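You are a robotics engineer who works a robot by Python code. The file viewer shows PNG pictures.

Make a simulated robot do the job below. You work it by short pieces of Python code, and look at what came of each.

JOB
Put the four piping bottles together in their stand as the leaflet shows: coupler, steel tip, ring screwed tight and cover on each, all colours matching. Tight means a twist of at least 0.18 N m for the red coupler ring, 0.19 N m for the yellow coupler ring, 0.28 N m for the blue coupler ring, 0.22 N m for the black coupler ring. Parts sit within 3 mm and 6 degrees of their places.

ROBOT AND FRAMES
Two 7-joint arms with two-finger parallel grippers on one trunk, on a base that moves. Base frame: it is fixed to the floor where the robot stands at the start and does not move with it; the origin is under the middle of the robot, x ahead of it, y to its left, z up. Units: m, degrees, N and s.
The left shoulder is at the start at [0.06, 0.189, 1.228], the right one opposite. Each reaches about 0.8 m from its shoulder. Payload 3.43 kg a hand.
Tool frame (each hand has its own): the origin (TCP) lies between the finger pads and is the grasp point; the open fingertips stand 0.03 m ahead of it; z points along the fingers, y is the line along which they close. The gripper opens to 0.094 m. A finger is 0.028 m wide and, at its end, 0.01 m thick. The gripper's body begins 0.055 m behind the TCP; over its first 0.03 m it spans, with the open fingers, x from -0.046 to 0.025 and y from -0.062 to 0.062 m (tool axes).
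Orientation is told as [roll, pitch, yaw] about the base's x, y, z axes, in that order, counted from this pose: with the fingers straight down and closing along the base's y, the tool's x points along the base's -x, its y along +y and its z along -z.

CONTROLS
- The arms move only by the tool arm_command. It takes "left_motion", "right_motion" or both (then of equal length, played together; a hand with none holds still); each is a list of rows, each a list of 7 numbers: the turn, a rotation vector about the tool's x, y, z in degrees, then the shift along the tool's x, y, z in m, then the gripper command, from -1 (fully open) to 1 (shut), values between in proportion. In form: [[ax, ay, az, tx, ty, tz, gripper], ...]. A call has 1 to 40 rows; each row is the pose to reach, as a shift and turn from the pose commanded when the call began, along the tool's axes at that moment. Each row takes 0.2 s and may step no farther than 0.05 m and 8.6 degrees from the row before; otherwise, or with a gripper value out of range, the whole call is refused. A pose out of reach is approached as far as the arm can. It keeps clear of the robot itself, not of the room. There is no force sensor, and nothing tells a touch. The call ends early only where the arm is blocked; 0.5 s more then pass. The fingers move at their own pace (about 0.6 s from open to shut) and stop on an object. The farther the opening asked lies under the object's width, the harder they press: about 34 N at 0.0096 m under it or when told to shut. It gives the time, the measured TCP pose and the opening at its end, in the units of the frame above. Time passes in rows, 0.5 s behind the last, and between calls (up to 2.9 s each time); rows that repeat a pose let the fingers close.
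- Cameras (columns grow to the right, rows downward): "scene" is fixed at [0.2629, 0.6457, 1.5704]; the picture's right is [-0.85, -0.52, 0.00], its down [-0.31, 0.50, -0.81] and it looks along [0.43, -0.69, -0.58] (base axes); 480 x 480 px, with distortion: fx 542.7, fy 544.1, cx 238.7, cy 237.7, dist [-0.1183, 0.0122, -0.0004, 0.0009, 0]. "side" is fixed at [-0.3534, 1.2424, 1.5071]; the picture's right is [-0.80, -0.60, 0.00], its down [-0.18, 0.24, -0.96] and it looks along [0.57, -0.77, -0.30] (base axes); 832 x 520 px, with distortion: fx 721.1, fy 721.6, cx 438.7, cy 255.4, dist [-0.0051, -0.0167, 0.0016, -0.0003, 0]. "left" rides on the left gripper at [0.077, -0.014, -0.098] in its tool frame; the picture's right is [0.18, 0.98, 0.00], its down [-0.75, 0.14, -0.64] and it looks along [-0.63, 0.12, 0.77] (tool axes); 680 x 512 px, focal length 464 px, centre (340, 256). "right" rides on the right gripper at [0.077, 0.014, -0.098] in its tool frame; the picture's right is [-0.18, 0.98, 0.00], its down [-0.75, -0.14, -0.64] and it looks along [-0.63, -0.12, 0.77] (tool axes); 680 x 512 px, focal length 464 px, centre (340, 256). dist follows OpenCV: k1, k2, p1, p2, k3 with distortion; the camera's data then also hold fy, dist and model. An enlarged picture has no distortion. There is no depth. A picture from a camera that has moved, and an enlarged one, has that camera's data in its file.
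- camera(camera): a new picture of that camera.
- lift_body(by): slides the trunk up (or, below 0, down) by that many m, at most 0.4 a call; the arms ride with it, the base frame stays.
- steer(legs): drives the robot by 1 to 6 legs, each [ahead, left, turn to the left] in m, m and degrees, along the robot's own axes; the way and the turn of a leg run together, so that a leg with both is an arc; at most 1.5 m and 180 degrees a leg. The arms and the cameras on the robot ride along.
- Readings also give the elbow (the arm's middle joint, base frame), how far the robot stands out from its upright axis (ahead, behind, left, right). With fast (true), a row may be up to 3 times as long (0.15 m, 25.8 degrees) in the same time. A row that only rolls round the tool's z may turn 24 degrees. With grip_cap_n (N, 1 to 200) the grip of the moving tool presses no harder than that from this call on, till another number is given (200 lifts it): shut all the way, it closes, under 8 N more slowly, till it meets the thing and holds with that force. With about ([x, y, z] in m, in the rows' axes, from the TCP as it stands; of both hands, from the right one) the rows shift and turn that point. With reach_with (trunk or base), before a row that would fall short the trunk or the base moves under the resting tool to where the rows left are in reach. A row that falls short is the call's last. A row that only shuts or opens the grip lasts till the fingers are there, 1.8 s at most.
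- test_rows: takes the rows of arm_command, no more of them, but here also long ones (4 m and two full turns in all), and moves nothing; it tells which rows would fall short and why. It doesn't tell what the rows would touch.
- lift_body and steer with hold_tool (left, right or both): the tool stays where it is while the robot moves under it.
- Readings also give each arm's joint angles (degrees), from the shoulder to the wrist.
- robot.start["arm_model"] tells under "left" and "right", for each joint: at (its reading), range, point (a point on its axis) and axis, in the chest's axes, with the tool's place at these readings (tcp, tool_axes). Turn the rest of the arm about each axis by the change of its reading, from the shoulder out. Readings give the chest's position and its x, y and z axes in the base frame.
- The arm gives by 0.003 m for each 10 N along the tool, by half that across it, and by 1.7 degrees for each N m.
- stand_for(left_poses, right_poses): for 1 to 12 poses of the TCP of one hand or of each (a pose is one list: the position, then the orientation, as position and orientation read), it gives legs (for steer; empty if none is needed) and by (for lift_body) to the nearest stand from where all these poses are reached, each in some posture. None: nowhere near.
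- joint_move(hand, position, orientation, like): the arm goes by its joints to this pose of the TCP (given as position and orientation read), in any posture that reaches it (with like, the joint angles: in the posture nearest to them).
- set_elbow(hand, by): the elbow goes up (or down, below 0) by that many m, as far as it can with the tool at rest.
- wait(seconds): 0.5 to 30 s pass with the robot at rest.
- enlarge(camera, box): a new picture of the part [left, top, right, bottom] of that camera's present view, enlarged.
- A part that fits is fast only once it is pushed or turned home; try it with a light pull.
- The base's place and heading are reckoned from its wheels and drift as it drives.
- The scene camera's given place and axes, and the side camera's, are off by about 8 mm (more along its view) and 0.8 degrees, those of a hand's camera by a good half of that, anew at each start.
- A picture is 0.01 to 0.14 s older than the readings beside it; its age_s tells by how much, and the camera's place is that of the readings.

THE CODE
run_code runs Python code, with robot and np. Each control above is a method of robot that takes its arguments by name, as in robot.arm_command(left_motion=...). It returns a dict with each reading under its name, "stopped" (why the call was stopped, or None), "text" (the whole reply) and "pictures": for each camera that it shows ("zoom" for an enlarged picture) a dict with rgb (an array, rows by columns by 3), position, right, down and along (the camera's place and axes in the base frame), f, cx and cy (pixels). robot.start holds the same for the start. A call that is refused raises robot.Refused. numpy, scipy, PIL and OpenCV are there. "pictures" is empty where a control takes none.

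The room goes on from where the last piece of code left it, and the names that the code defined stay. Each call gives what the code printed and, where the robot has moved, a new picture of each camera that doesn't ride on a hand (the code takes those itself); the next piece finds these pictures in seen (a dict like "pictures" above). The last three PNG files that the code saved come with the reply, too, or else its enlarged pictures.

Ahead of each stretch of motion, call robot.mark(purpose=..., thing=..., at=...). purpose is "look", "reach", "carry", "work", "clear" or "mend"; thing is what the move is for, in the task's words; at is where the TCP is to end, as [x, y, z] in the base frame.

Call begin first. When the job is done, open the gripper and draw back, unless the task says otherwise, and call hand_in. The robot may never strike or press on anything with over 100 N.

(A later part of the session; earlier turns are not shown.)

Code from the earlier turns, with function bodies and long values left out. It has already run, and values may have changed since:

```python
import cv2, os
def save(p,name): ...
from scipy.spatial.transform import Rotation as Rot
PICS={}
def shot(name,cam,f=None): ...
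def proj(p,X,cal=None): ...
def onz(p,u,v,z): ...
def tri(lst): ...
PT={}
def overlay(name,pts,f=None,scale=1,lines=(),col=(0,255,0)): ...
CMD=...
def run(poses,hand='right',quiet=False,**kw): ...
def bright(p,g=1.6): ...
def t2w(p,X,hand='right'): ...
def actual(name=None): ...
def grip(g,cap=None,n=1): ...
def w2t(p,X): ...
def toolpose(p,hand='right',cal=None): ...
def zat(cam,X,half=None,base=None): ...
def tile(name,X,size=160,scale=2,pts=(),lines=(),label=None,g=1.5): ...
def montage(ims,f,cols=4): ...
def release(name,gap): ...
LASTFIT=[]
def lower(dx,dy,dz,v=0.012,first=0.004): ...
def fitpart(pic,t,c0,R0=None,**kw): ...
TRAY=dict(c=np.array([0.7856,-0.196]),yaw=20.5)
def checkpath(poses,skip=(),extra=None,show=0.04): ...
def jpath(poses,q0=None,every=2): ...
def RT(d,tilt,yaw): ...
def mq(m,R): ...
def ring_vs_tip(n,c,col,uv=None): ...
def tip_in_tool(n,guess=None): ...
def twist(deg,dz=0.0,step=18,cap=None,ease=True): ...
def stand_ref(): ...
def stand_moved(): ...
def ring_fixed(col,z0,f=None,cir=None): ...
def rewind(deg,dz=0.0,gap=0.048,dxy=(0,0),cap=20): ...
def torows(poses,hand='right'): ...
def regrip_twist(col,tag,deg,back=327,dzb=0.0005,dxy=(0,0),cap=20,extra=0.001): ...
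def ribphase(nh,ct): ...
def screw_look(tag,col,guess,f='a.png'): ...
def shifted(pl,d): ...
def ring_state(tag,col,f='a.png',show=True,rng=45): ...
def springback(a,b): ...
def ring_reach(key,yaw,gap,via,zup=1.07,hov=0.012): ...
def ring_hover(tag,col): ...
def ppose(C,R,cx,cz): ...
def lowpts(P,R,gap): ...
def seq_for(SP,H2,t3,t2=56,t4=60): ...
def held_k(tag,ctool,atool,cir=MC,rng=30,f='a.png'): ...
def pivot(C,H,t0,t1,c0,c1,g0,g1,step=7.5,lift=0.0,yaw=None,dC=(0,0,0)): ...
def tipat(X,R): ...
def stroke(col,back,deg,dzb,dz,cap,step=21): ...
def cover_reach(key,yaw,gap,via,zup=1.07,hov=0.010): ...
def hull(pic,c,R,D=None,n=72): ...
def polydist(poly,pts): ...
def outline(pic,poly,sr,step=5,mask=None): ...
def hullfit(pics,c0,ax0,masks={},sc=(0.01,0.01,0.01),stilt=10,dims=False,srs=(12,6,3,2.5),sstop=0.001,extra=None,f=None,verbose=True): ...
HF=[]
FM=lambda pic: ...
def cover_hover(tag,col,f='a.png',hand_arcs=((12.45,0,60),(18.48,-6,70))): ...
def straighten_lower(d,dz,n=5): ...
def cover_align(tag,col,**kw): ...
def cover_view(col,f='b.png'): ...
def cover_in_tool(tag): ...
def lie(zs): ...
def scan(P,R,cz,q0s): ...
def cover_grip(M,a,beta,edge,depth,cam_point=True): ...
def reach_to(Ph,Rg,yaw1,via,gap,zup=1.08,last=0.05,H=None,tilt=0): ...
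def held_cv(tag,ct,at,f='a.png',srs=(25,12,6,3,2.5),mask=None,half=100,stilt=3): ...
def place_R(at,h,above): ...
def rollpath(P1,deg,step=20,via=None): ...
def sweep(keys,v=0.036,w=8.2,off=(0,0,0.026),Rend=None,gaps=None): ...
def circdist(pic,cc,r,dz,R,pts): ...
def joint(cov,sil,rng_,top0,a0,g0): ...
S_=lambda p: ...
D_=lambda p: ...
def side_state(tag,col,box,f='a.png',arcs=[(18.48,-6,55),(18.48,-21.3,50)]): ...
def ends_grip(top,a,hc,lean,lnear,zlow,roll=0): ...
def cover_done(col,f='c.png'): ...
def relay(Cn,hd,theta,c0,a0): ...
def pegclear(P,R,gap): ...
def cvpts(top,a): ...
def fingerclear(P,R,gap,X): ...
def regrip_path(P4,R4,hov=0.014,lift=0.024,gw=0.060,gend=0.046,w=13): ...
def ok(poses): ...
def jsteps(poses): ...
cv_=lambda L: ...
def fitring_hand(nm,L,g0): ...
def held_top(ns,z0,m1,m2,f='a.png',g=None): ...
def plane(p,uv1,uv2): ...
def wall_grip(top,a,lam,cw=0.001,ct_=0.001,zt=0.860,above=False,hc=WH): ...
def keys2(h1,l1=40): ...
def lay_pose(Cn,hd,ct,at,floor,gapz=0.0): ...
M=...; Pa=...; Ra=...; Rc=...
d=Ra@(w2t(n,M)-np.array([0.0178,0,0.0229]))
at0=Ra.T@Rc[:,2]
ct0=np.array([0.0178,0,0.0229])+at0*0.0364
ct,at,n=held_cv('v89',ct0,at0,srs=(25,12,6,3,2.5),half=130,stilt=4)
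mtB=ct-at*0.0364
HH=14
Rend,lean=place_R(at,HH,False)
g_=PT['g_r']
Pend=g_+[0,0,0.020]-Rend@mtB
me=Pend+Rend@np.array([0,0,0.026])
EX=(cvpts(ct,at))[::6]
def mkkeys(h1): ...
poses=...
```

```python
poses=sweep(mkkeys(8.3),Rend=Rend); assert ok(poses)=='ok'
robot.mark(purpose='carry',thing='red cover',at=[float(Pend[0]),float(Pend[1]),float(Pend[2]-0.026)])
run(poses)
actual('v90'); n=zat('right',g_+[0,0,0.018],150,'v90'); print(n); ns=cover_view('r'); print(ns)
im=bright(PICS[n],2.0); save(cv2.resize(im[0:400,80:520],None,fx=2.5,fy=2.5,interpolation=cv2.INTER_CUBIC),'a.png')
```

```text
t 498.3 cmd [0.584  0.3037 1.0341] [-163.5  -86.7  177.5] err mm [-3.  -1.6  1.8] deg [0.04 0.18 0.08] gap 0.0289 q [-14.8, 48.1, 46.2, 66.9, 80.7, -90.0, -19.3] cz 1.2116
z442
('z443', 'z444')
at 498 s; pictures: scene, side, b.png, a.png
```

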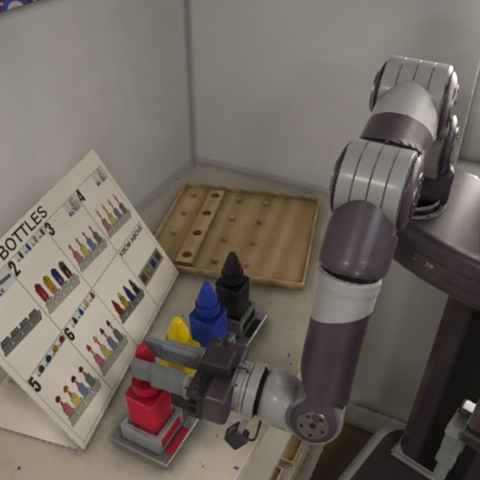

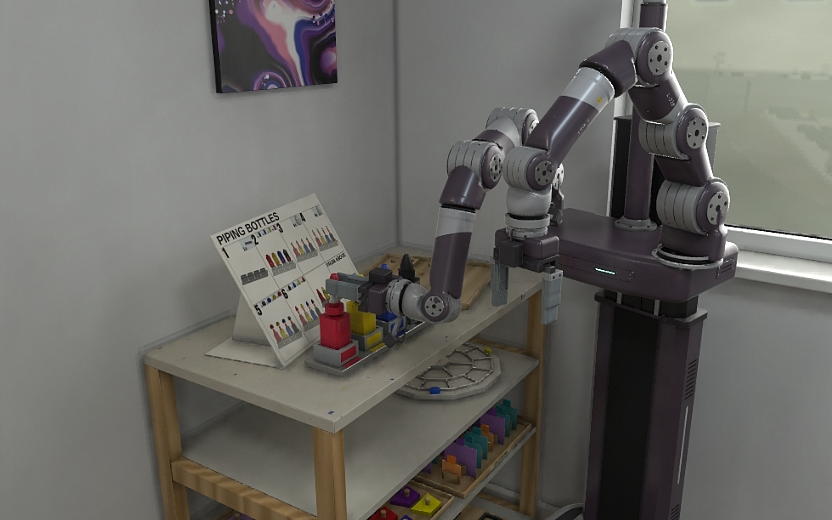

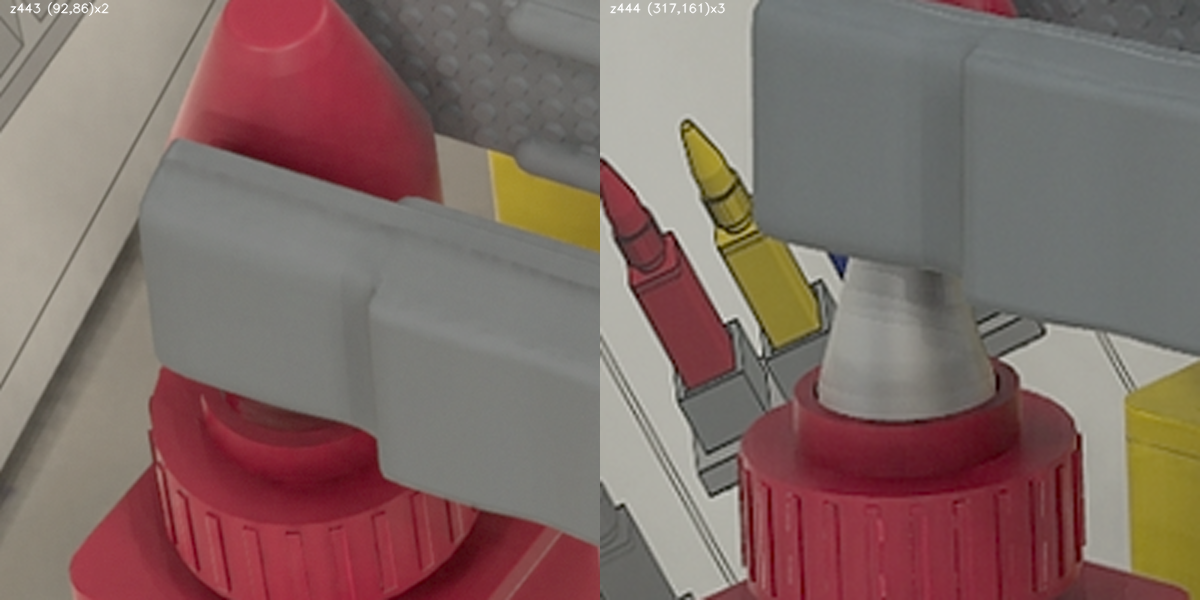

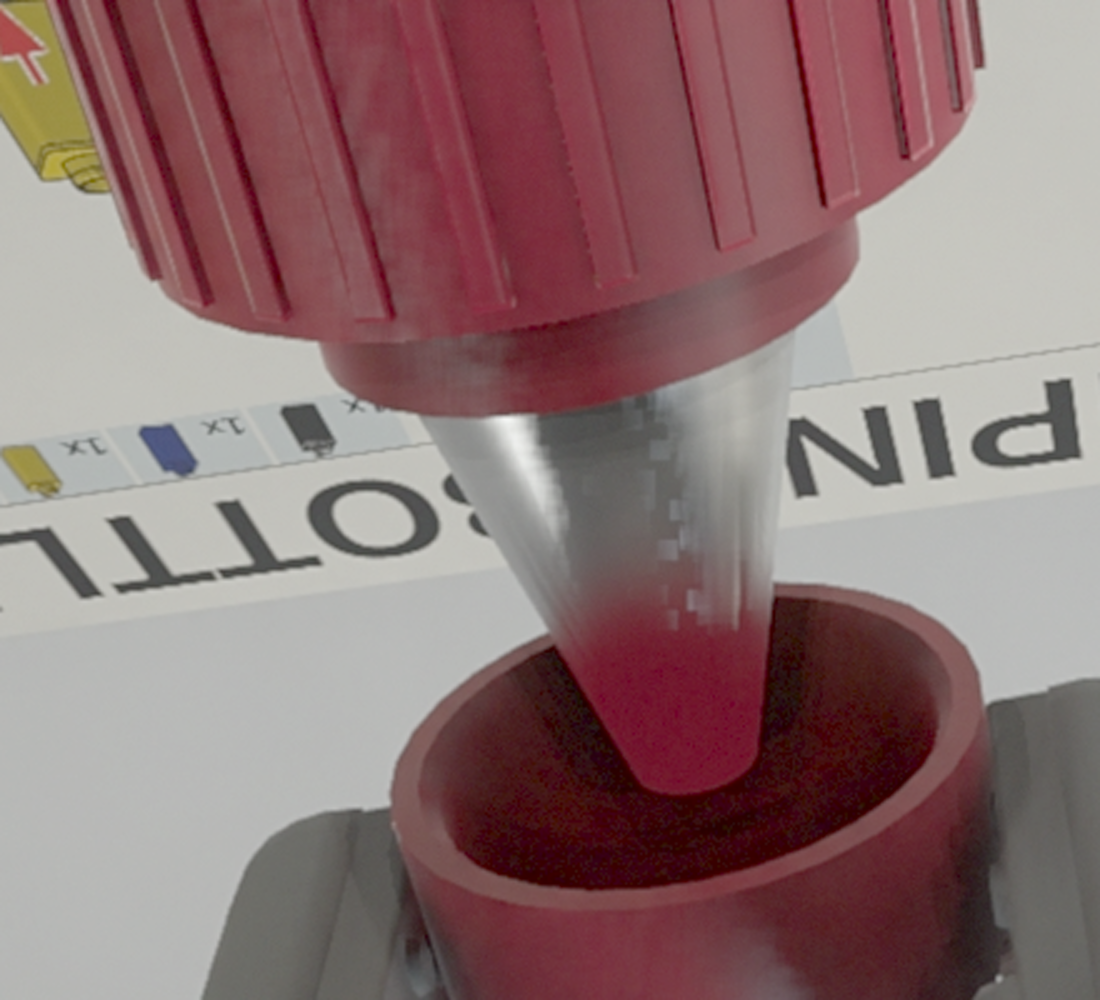

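```python
cv_=lambda L:[((x+.5)/2.5-.5+80,(y+.5)/2.5-.5) for x,y in L]
col_=cv_([(335,380),(370,400),(420,413),(480,416),(560,411),(640,394),(720,367),(790,331),(840,288),(858,258)])
sh_=cv_([(170,297),(220,323),(280,336),(350,341),(430,340),(540,327),(640,303),(740,268),(830,228),(900,185),(950,137),(972,100)])
tp_=cv_([(638,782),(655,793),(685,796),(715,790),(742,776),(756,758)])
mo_=cv_([(390,800),(400,762),(440,708),(500,662),(545,638),(790,583),(850,587),(910,606),(958,645),(980,690),(970,745),(915,808),(830,860),(730,894),(620,910),(540,908),(470,893),(420,862)])
Pa,Ra=toolpose('z442'); top=t2w('z442',ct); aw=Ra@at; print('top',top,'axis',aw,'mouth',top-aw*0.0364)
gh,r1=fitring_hand('z442',[(12.45,0,col_),(18.48,-6,sh_),(3.21,24.3,tp_)],g_); gh2,r2=fitring_hand('z442',[(12.45,0,col_),(18.48,-6,sh_)],g_); mh,r3=fitring_hand('z442',[(15.05,0,mo_)],top-aw*0.0364)
print(gh,r1,gh2,r2,mh,r3); print('mouth-collar',((mh-gh)*1000).round(2),((mh-gh2)*1000).round(2),((top-aw*0.0364-gh)*1000).round(2))
ms={'z443':lambda u,v:(v<(86+140/2)+ (u-(92+180/2))*0.27-5),'z444':lambda u,v:(v<(161+0/3)+(u-(317+340/3))*0.22-3)}
c,Rc=hullfit(['z443','z444'],top-[0,0,0.001],[0,0,1],masks=ms,sc=(0.004,0.004,0.004),stilt=0.5,srs=(12,6,4,3,2.5))
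ims=list(HF[0]); ob=[]
for nn in ('z443','z444'):
    cc=fitpart(nn,'rg',g_,rng=6,sz=0.0001,sr0=3,cir=[(18.48,-6,60),(18.48,-21.3,60)],verbose=False); ob.append((nn,*proj(nn,cc))); ims.append(tile(nn,cc-[0,0,.005],230 if nn=='z443' else 153,2 if nn=='z443' else 3.007,lines=list(LASTFIT[1])))
gf=tri(ob); print('ring',gf,'mouth-collar',((c-Rc[:,2]*0.0364-gf)*1000).round(2)); montage(ims,'a.png')
```

```text
top [0.6059 0.3097 1.0557] axis [ 0.0011 -0.0019  1.    ] mouth [0.6059 0.3098 1.0193]
[0.6092 0.3107 0.9983] 1.0375854373624973 [0.611  0.3109 0.999 ] 0.6110638099845939 [0.6066 0.3099 1.0197] 0.6915285368529274
mouth-collar [-2.67 -0.76 21.35] [-4.46 -1.01 20.63] [-3.38 -0.93 20.98]
top [0.6059 0.3085 1.0545] axis [-0.001 -0.003  1.   ] mouth [0.6059 0.3086 1.0181] stop [0. 0. 0.] {'z443': 0.38, 'z444': 0.46} 
ring [0.608  0.3093 0.9962] mouth-collar [-2.05 -0.71 21.91]
at 498 s; pictures: a.png
```

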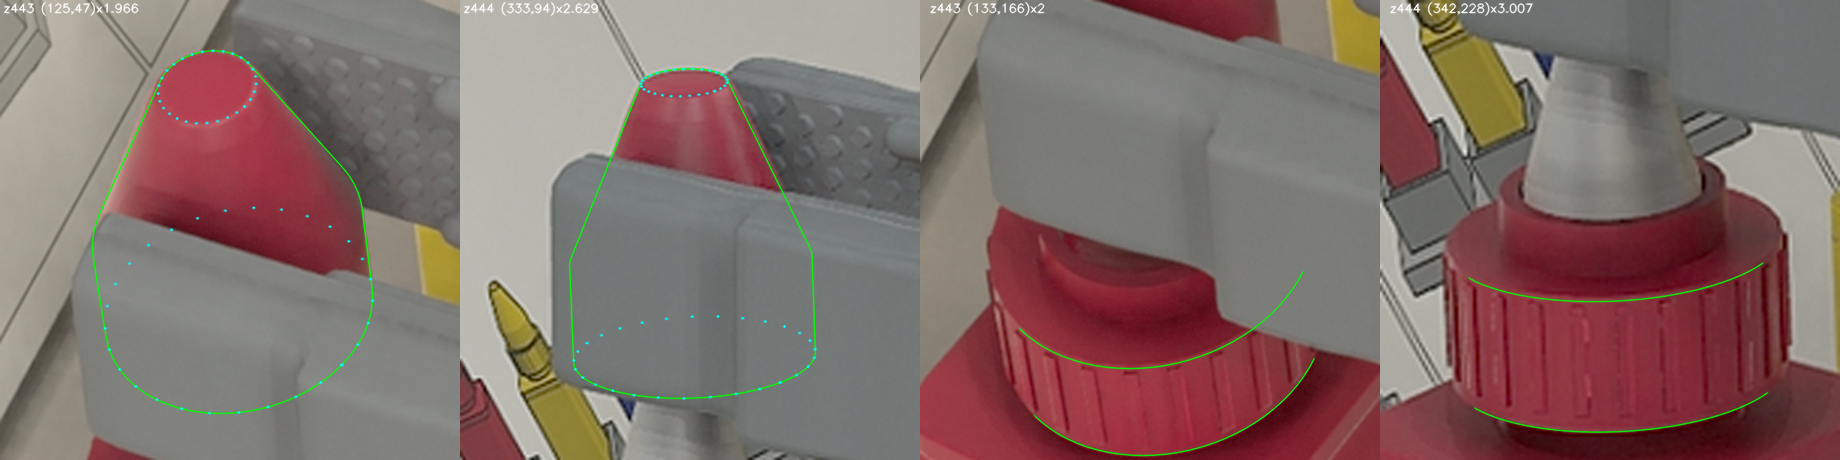

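```python
robot.mark(purpose='work',thing='red cover',at=[float(x) for x in CMD['right'][0]-[0,0,0.028]])
lower(0.0019,0.0003,0.0175,v=0.008,first=0.005)
actual('v91'); n=zat('right',g_+[0,0,0.010],150,'v91'); print(n); save(bright(PICS[n],2.0),'c.png'); ns=cover_view('r'); print(ns)
Pa,Ra=toolpose(n); print(t2w(n,mtB),Ra@at)
def held_top2(ns,z0,f='a.png'):
    tp=np.r_[g_[:2],z0]; ms={}
    for p,k,dv in zip(ns,(0.27,0.22),(0,0)):
        u0,v0=proj(p,tp); ms[p]=(lambda u,v,u0=u0,v0=v0,k=k,L=(66 if PICS[p]['cam']=='scene' else 28):v<v0+L+(u-u0)*k)
    c,Rc=hullfit(list(ns),tp,[0,0,1],masks=ms,sc=(0.004,0.004,0.004),stilt=0.5,srs=(10,6,4,3,2.5),f=f); return c
c1=held_top2(ns,1.037); print('mouth-collar',(c1-[0,0,0.0364]-gf)*1000)
```

```text
t 499.6 cmd [0.5859 0.304  1.0166] [-163.5  -86.7  177.5] err mm [-2.1 -0.3  0.7] deg [0.02 0.18 0.17] gap 0.0289 q [-14.4, 52.1, 45.6, 64.1, 80.3, -90.0, -18.6] cz 1.2116
z445
('z446', 'z447')
[0.6079 0.3108 0.9995] [ 0.004  -0.0001  1.    ]
top [0.6093 0.3103 1.035 ] axis [-0.002 -0.002  1.   ] mouth [0.6094 0.3103 0.9986] stop [-0. -0.  0.] {'z446': 0.52, 'z447': 0.46} 
mouth-collar [1.3153 0.925  2.3679]
at 500 s; pictures: scene, side, c.png, b.png, a.png
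```

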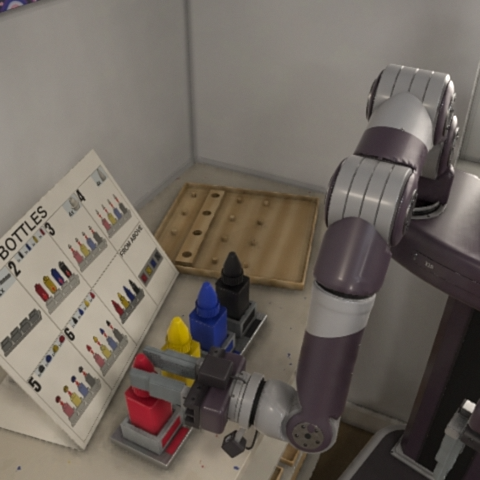

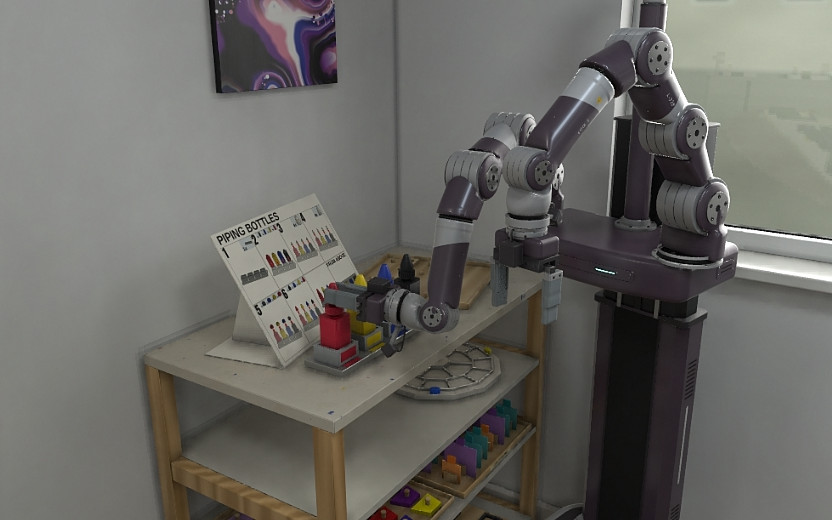

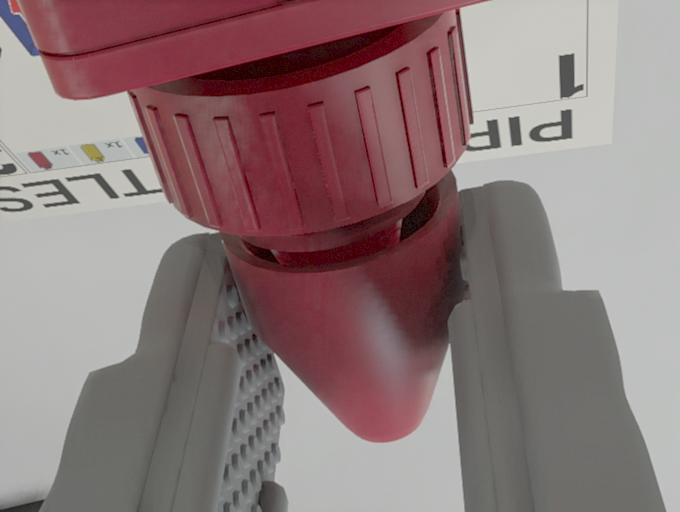

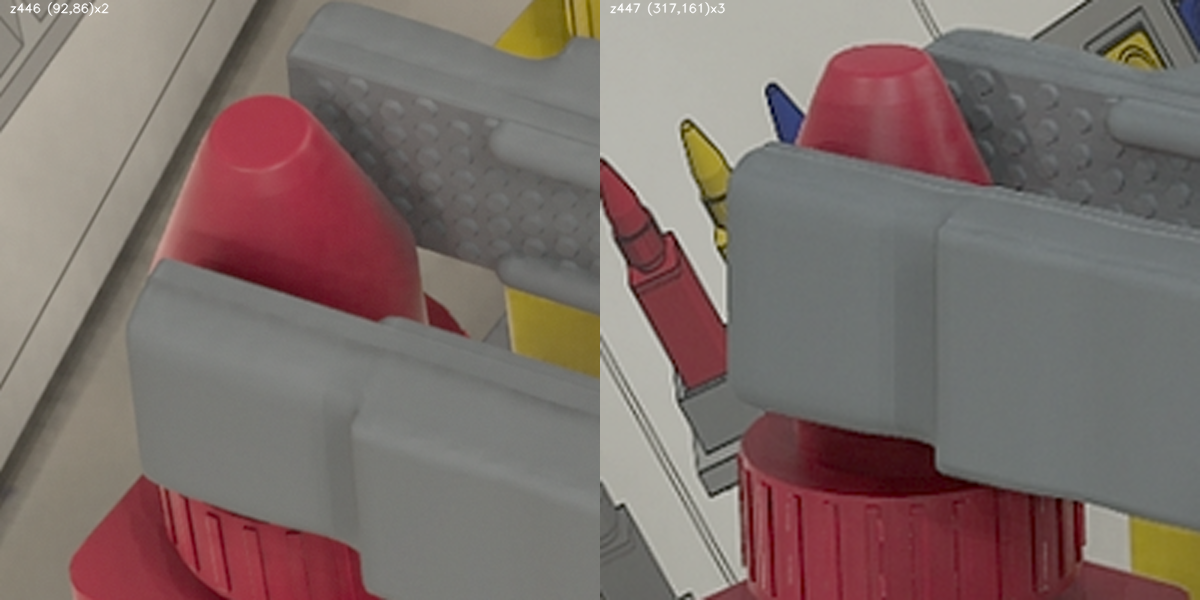

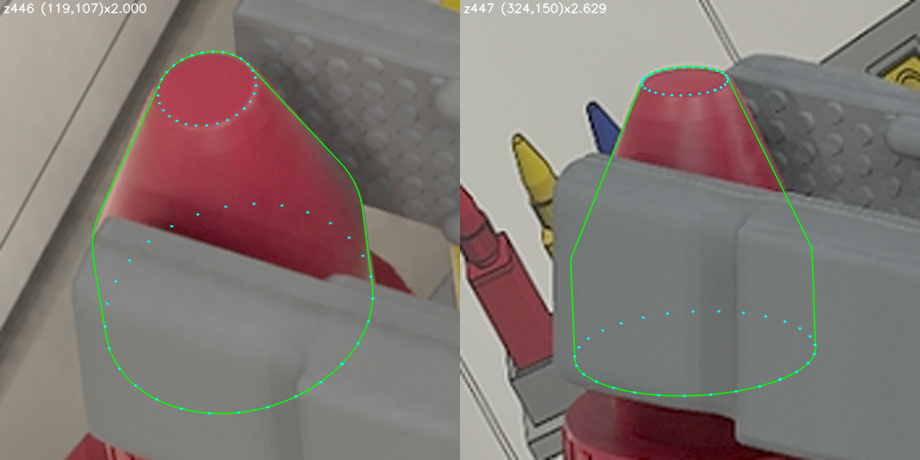

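```python
P,R,g=CMD['right']; P1=P+[-0.0010,-0.0010,-0.0010]; P2=P+[-0.0010,-0.0010,-0.0050]
run([(P1,R,g),(P1+(P2-P1)*0.45,R,g),(P1+(P2-P1)*0.85,R,g),(P2,R,g)])
ns=cover_view('r'); c1=held_top2(ns,1.030); print('mouth-collar',(c1-[0,0,0.0364]-gf)*1000)
```

```text
t 500.6 cmd [0.5849 0.303  1.0116] [-163.5  -86.7  177.5] err mm [-0.7  0.8  0.7] deg [ 0.1   0.18 -0.12] gap 0.0289 q [-14.5, 53.0, 45.6, 63.6, 80.4, -90.1, -18.3] cz 1.2116
top [0.6081 0.3095 1.0307] axis [-0.    -0.002  1.   ] mouth [0.6081 0.3096 0.9943] stop [ 0.  0. -0.] {'z448': 0.49, 'z449': 0.66} 
mouth-collar [ 0.1028  0.1634 -1.9532]
at 501 s; pictures: scene, side, b.png, a.png
```

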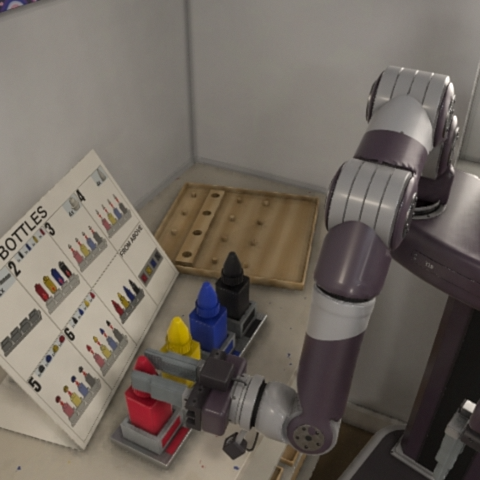

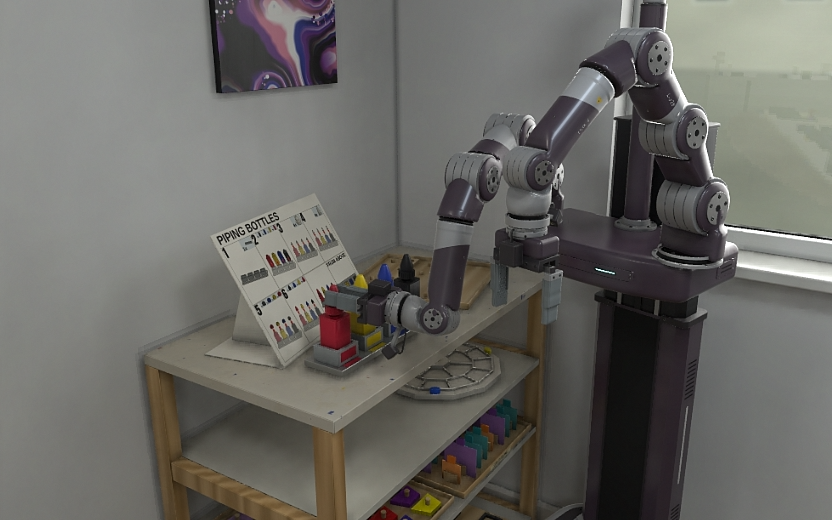

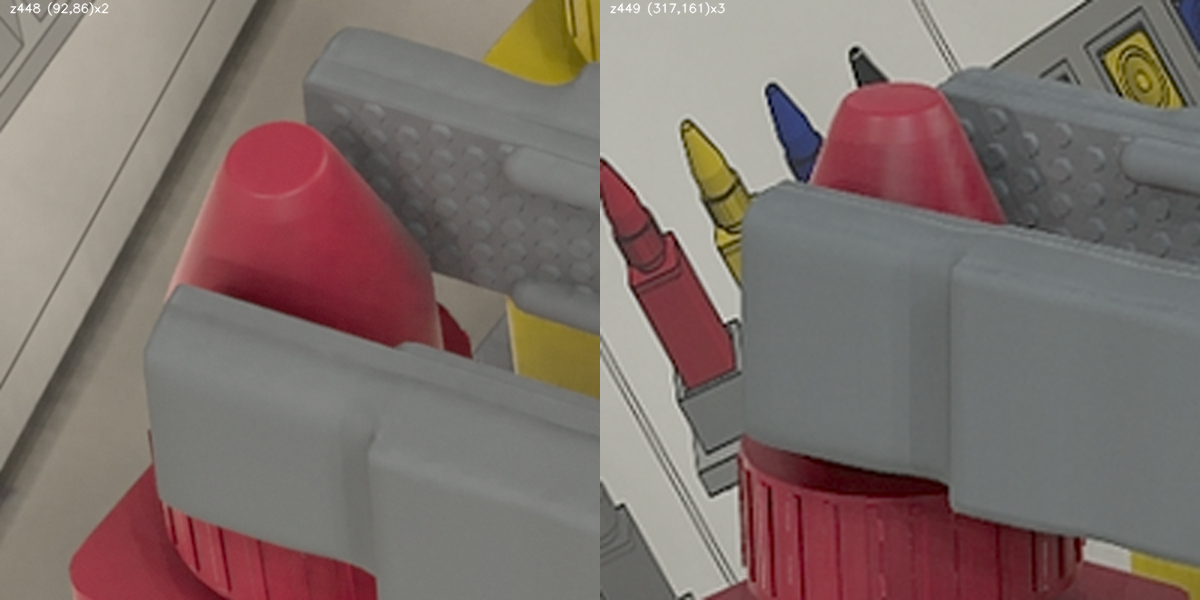

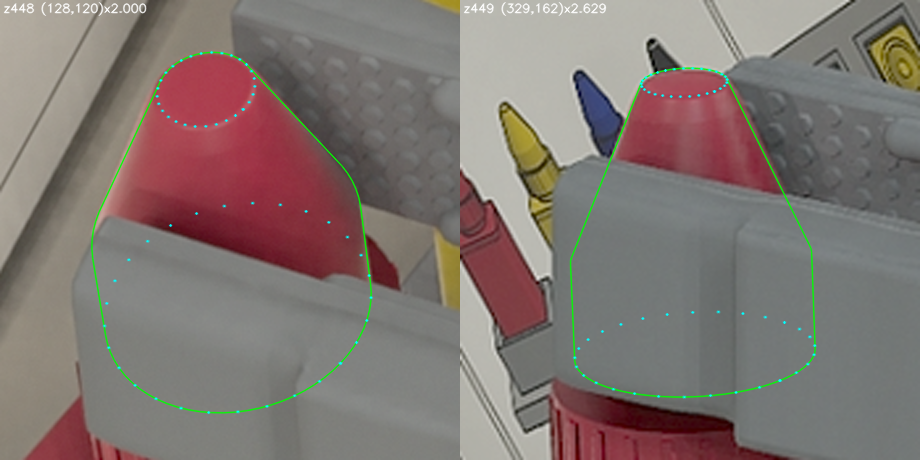

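```python
P,R,g=CMD['right']; P1=P+[0.0003,0,-0.0084]
run([(P+(P1-P)*s,R,g) for s in (0.3,0.65,0.9,1.0)])
ns=cover_view('r'); c1=held_top2(ns,1.0275); print('mouth-collar',(c1-[0,0,0.0364]-gf)*1000)
```

```text
t 501.7 cmd [0.5852 0.303  1.0032] [-163.5  -86.7  177.5] err mm [-2.7 -0.2  5.7] deg [ 0.36 -0.62 -0.01] gap 0.0289 q [-14.4, 54.7, 45.2, 62.3, 80.1, -90.8, -18.3] cz 1.2118
top [0.608  0.3094 1.0274] axis [-0.001 -0.002  1.   ] mouth [0.608  0.3094 0.991 ] stop [0. 0. 0.] {'z450': 0.55, 'z451': 0.59} 
mouth-collar [-0.0062  0.0337 -5.2008]
at 502 s; pictures: scene, side, b.png, a.png
```

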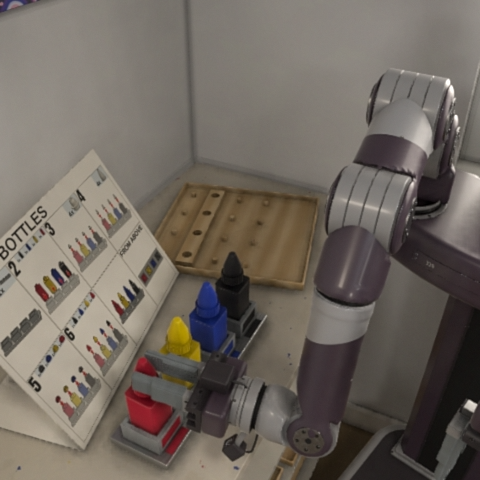

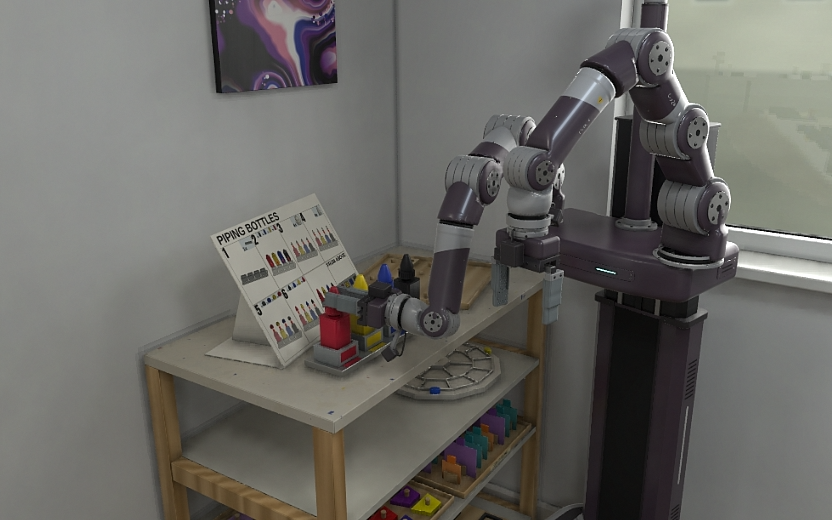

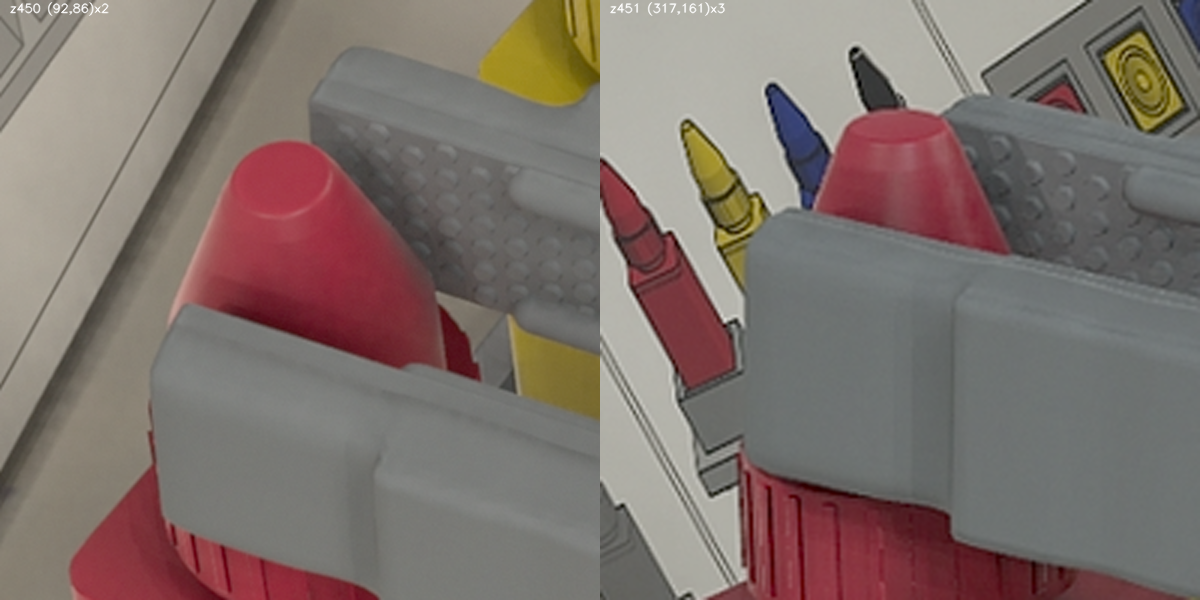

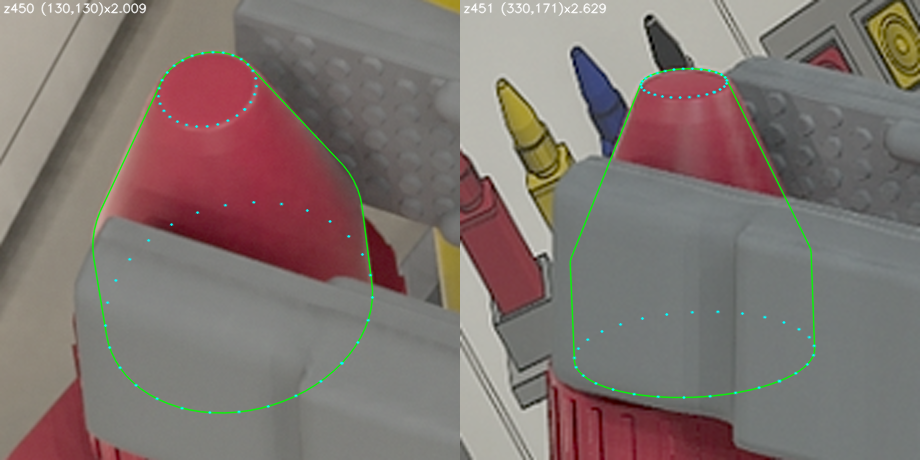

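```python
P,R,g=CMD['right']; P1=P+[0,0,0.0092]
run([(P+(P1-P)*s,R,g) for s in (0.4,0.85,1.0)])
ns2=cover_view('r'); c2=held_top2(ns2,1.030)
for p0,p1,box in ((ns[0],ns2[0],(350,430,110,200)),(ns[1],ns2[1],(350,420,340,500))):
    a_,b_=[cv2.cvtColor(PICS[p]['rgb'],cv2.COLOR_RGB2GRAY)[box[0]:box[1],box[2]:box[3]].astype(np.float32) for p in (p0,p1)]; print(p1,'bottle shift px',cv2.phaseCorrelate(a_,b_,cv2.createHanningWindow(a_.shape[::-1],cv2.CV_32F)))
```

```text
t 502.6 cmd [0.5852 0.303  1.0124] [-163.5  -86.7  177.5] err mm [-0.9  0.9 -0. ] deg [0.09 0.08 0.08] gap 0.0289 q [-14.4, 53.0, 45.6, 63.6, 80.2, -90.1, -18.3] cz 1.2123
top [0.6088 0.3101 1.0303] axis [ 0.001 -0.     1.   ] mouth [0.6087 0.3101 0.9939] stop [-0. -0.  0.] {'z452': 0.57, 'z453': 0.56} 
z452 bottle shift px ((-3.59468223877699, -6.405756319622), 0.5498874134487576)
z453 bottle shift px ((-1.8557961112336585, -7.967479689599379), 0.48141262862417433)
at 503 s; pictures: scene, side, b.png, a.png
```

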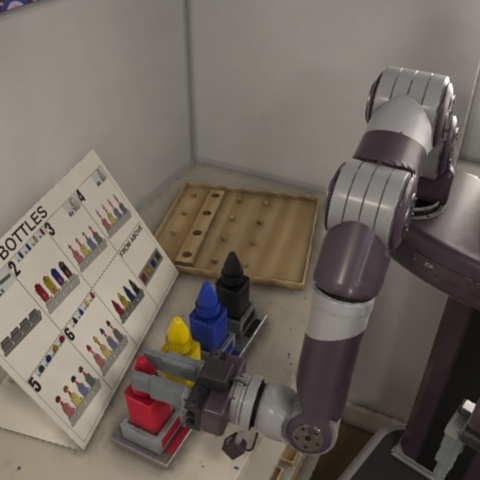

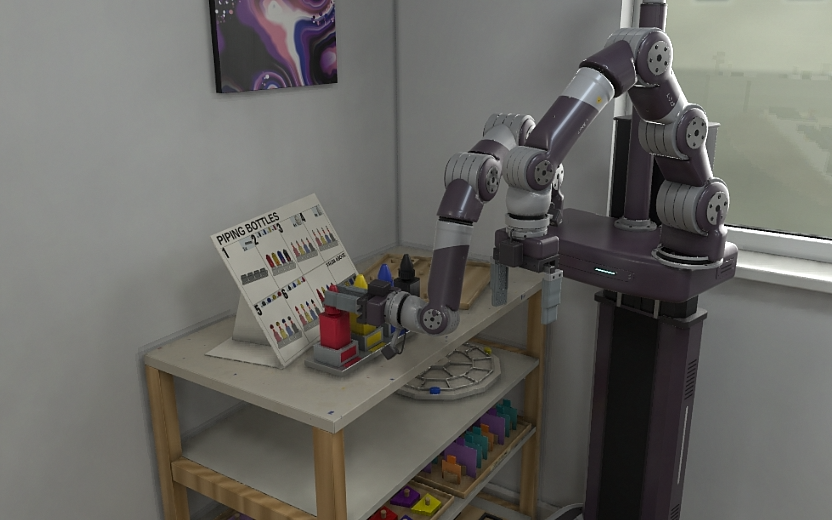

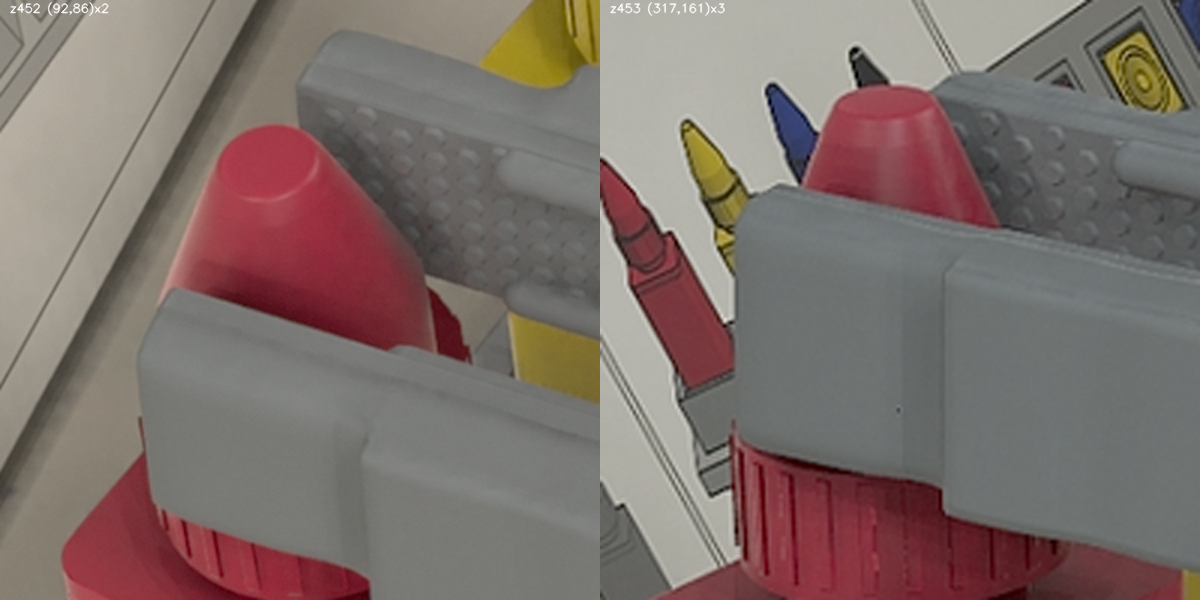

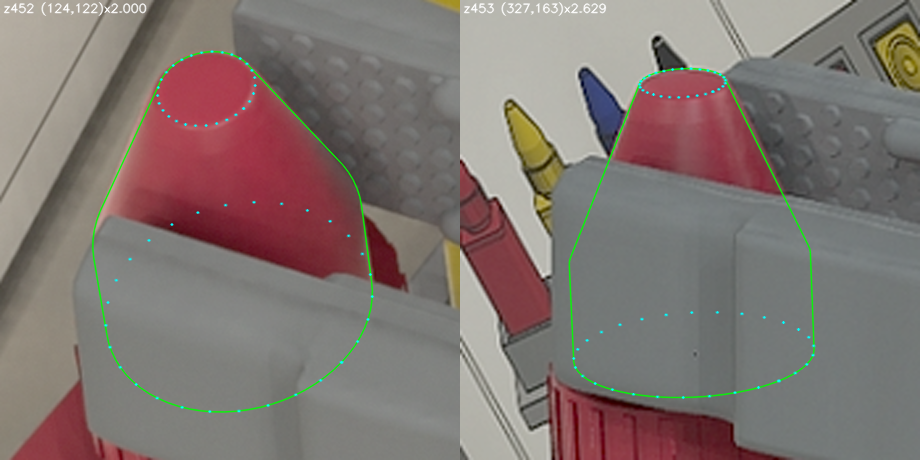

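```python
P,R,g=CMD['right']; P1=P-[0.0003,0.0003,0.0047]
run([(P+(P1-P)*s,R,g) for s in (0.5,0.9,1.0)])
release('red cover',0.044)
shot('S9','scene'); shot('D9','side')
print(TRAY,[ (k,PICS[k]['cam']) for k in list(PICS)[:40]])
im=np.concatenate([cv2.resize(bright(PICS[p],1.3)[150:330,130:370],None,fx=3.9,fy=3.9,interpolation=cv2.INTER_CUBIC) for p in ('S0','S9')],1); save(im,'a.png')
im=np.concatenate([cv2.resize(bright(PICS[p],1.3)[200:340,330:570],None,fx=3.9,fy=3.9,interpolation=cv2.INTER_CUBIC) for p in ('D0','D9')],1); save(im,'b.png')
```

```text
t 503.3 cmd [0.5849 0.3027 1.0077] [-163.5  -86.7  177.5] err mm [-1.   0.9  1.4] deg [ 0.24 -0.02  0.18] gap 0.0289 q [-14.4, 53.9, 45.5, 63.0, 80.2, -90.4, -18.0] cz 1.2125
t 503.9 cmd [0.5849 0.3027 1.0077] [-163.5  -86.7  177.5] err mm [-1.2  1.3  1.3] deg [-0.07  0.28  0.27] gap 0.0438 q [-14.4, 53.6, 45.5, 63.2, 80.3, -90.0, -18.2] cz 1.2124
{'c': array([ 0.7856, -0.196 ]), 'yaw': 20.5} [('s_stand1', 'scene'), ('s_stand2', 'scene'), ('d_stand', 'side'), ('l_stand1', 'left'), ('l_stand2', 'left'), ('r_stand', 'right'), ('r_tray', 'right'), ('s_tray', 'scene'), ('d_tray', 'side'), ('s_trayA', 'scene'), ('s_trayB', 'scene'), ('L0', 'left'), ('R0', 'right'), ('S0', 'scene'), ('D0', 'side'), ('tmp', 'right'), ('L1', 'left'), ('R1', 'right'), ('r1z', 'right'), ('s1z', 'scene'), ('d1z', 'side'), ('R2', 'right'), ('r2a', 'right'), ('r2b', 'right'), ('s2g', 'scene'), ('s2b', 'scene'), ('d2b', 'side'), ('R3', 'right'), ('r3a', 'right'), ('r3b', 'right'), ('r3c', 'right'), ('r3d', 'right'), ('r3e', 'right'), ('s3a', 'scene'), ('d3a', 'side'), ('fL', 'right'), ('fR', 'right'), ('fB', 'right'), ('h1', 'right'), ('R4', 'right')]
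at 504 s; pictures: scene, side, a.png, b.png
```

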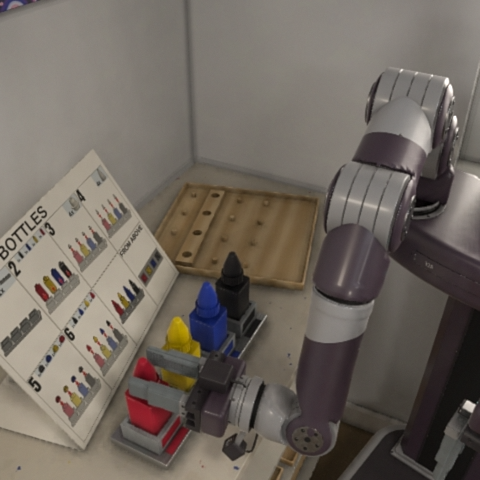

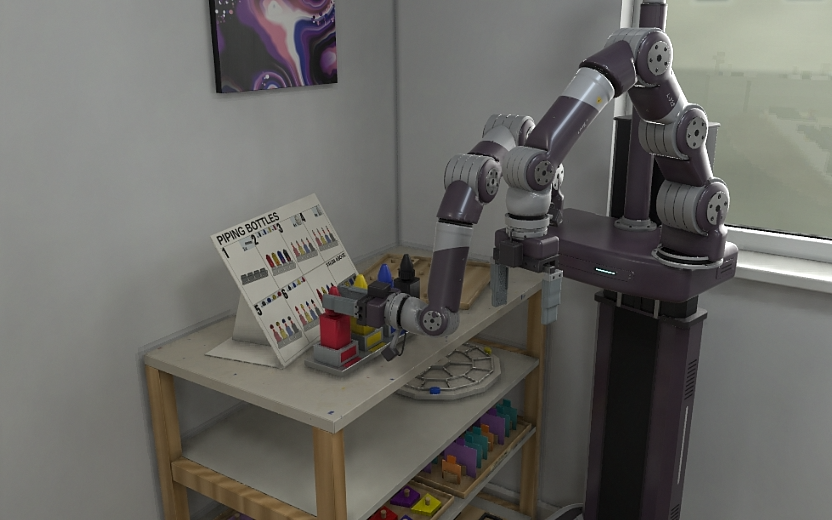

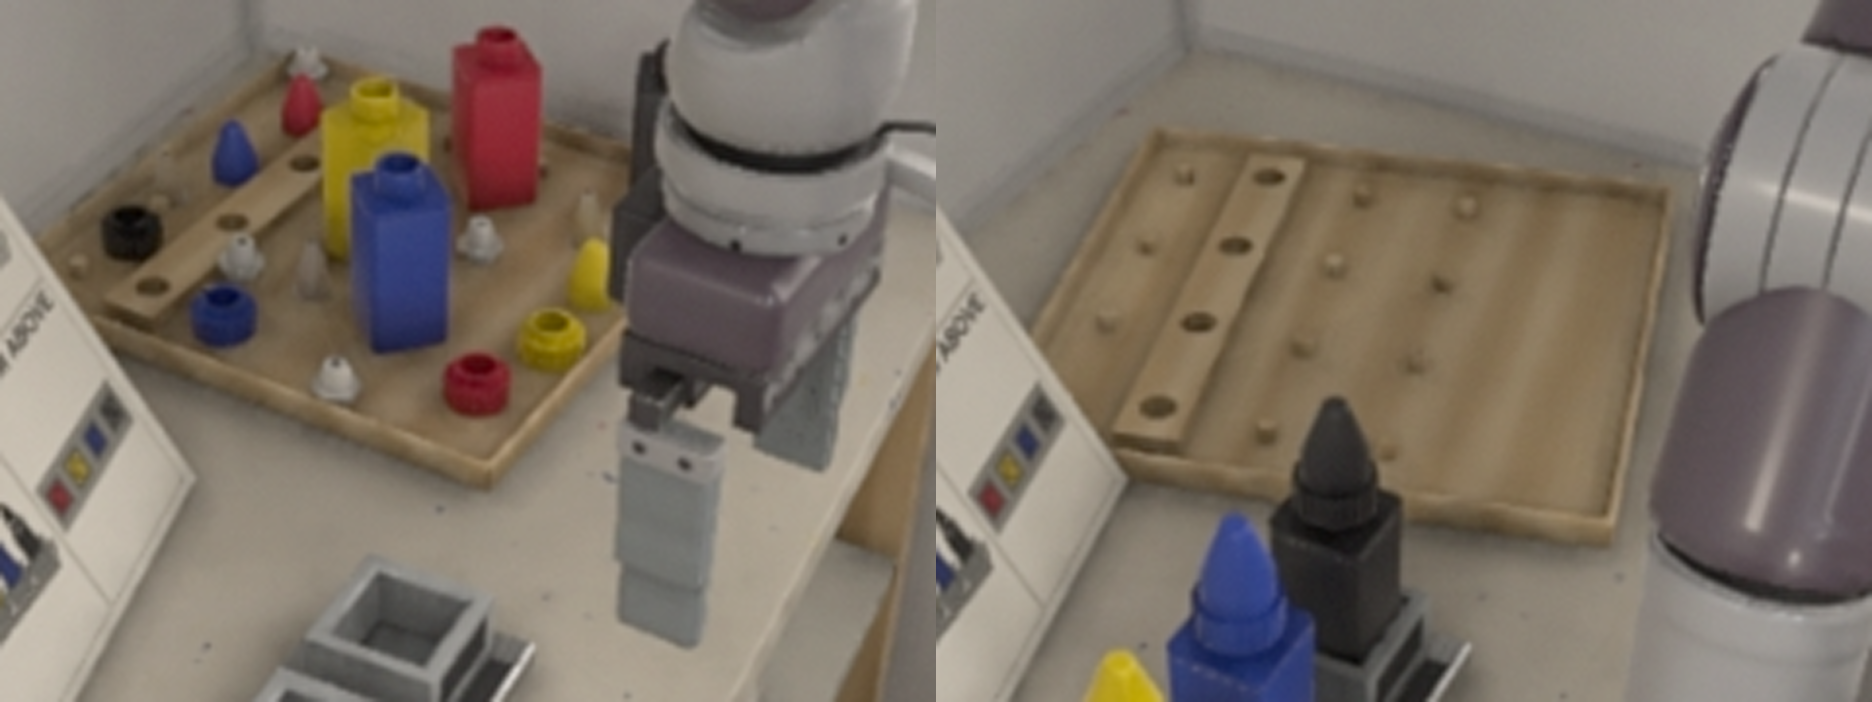

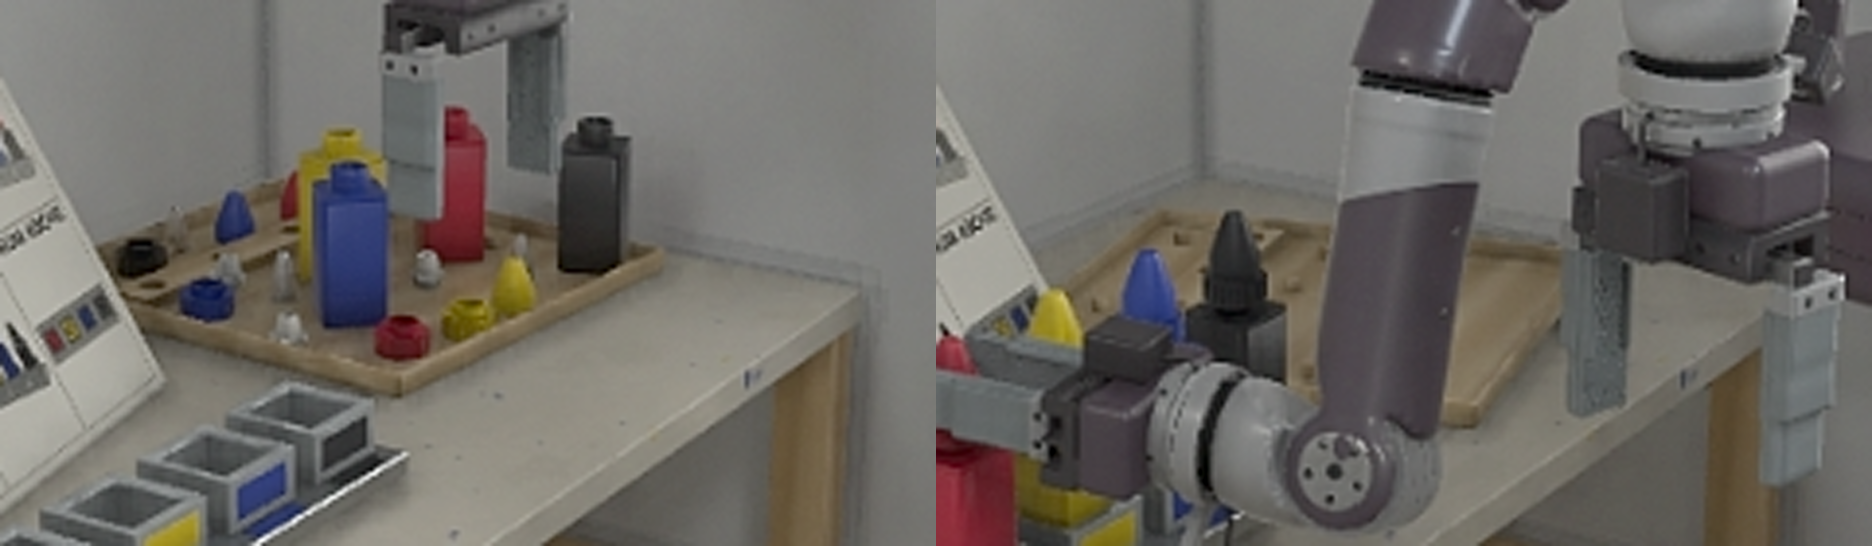

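```python
sS=lambda x,y:((x+.5)/3.9-.5+130,(y+.5)/3.9-.5+150); sD=lambda x,y:((x+.5)/3.9-.5+330,(y+.5)/3.9-.5+200)
print('orig FL',onz('S0',*sS(492,470),0.877),onz('S0',*sS(490,489),0.860),onz('D0',*sD(402,378),0.877),'FR',onz('D0',*sD(665,250),0.877),'BR',onz('S0',*sS(303,50),0.877),'left edge',onz('S0',*sS(95,320),0.877))
print('now FL',onz('S9',*sS(680,521),0.877),onz('S9',*sS(677,543),0.860),'FR',onz('S9',*sS(738,187),0.877),'BR',onz('S9',*sS(215,127),0.877),'left',onz('S9',*sS(175,454),0.877))
print('holes orig',[onz('S0',*sS(*p),0.8746).round(4) for p in ((152,286),(234,221),(304,162))]); print('holes now',[onz('S9',*sS(x-936,y),0.8746).round(4) for x,y in ((1158,406),(1198,322),(1236,245),(1269,176))])
def trayrect(c,yaw,hx=0.1725,hy=0.1665,z=0.877):
    R=Rot.from_euler('z',yaw,degrees=True).as_matrix(); return np.array([(hx,hy,0),(hx,-hy,0),(-hx,-hy,0),(-hx,hy,0),(hx,hy,0)])@R.T+[c[0],c[1],z]
n1=zat('scene',[0.80,-0.22,0.87],100); print(n1)
a=overlay('s_tray',[],lines=[trayrect((0.8445,-0.250),0)],scale=2); b=overlay(n1,[],lines=[trayrect(TRAY['c'],20.5)],scale=2); print(a.shape,b.shape); save(np.concatenate([a,b],1),'a.png')
```

```text
orig FL [ 0.6709 -0.0883  0.877 ] [ 0.6741 -0.0925  0.86  ] [ 0.6679 -0.0859  0.877 ] FR [ 0.6807 -0.4145  0.877 ] BR [ 1.0139 -0.408   0.877 ] left edge [ 0.9279 -0.0815  0.877 ]
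now FL [ 0.5712 -0.1045  0.877 ] [ 0.5727 -0.1069  0.86  ] FR [ 0.6842 -0.4075  0.877 ] BR [ 1.0013 -0.2911  0.877 ] left [ 0.8158 -0.0107  0.877 ]
holes orig [array([ 0.9243, -0.1283,  0.8746]), array([ 0.9258, -0.21  ,  0.8746]), array([ 0.9298, -0.2895,  0.8746])]
holes now [array([ 0.8217, -0.0591,  0.8746]), array([ 0.8493, -0.1336,  0.8746]), array([ 0.8769, -0.21  ,  0.8746]), array([ 0.9048, -0.2854,  0.8746])]
z454
(960, 960, 3) (960, 960, 3)
at 504 s; pictures: a.png
```

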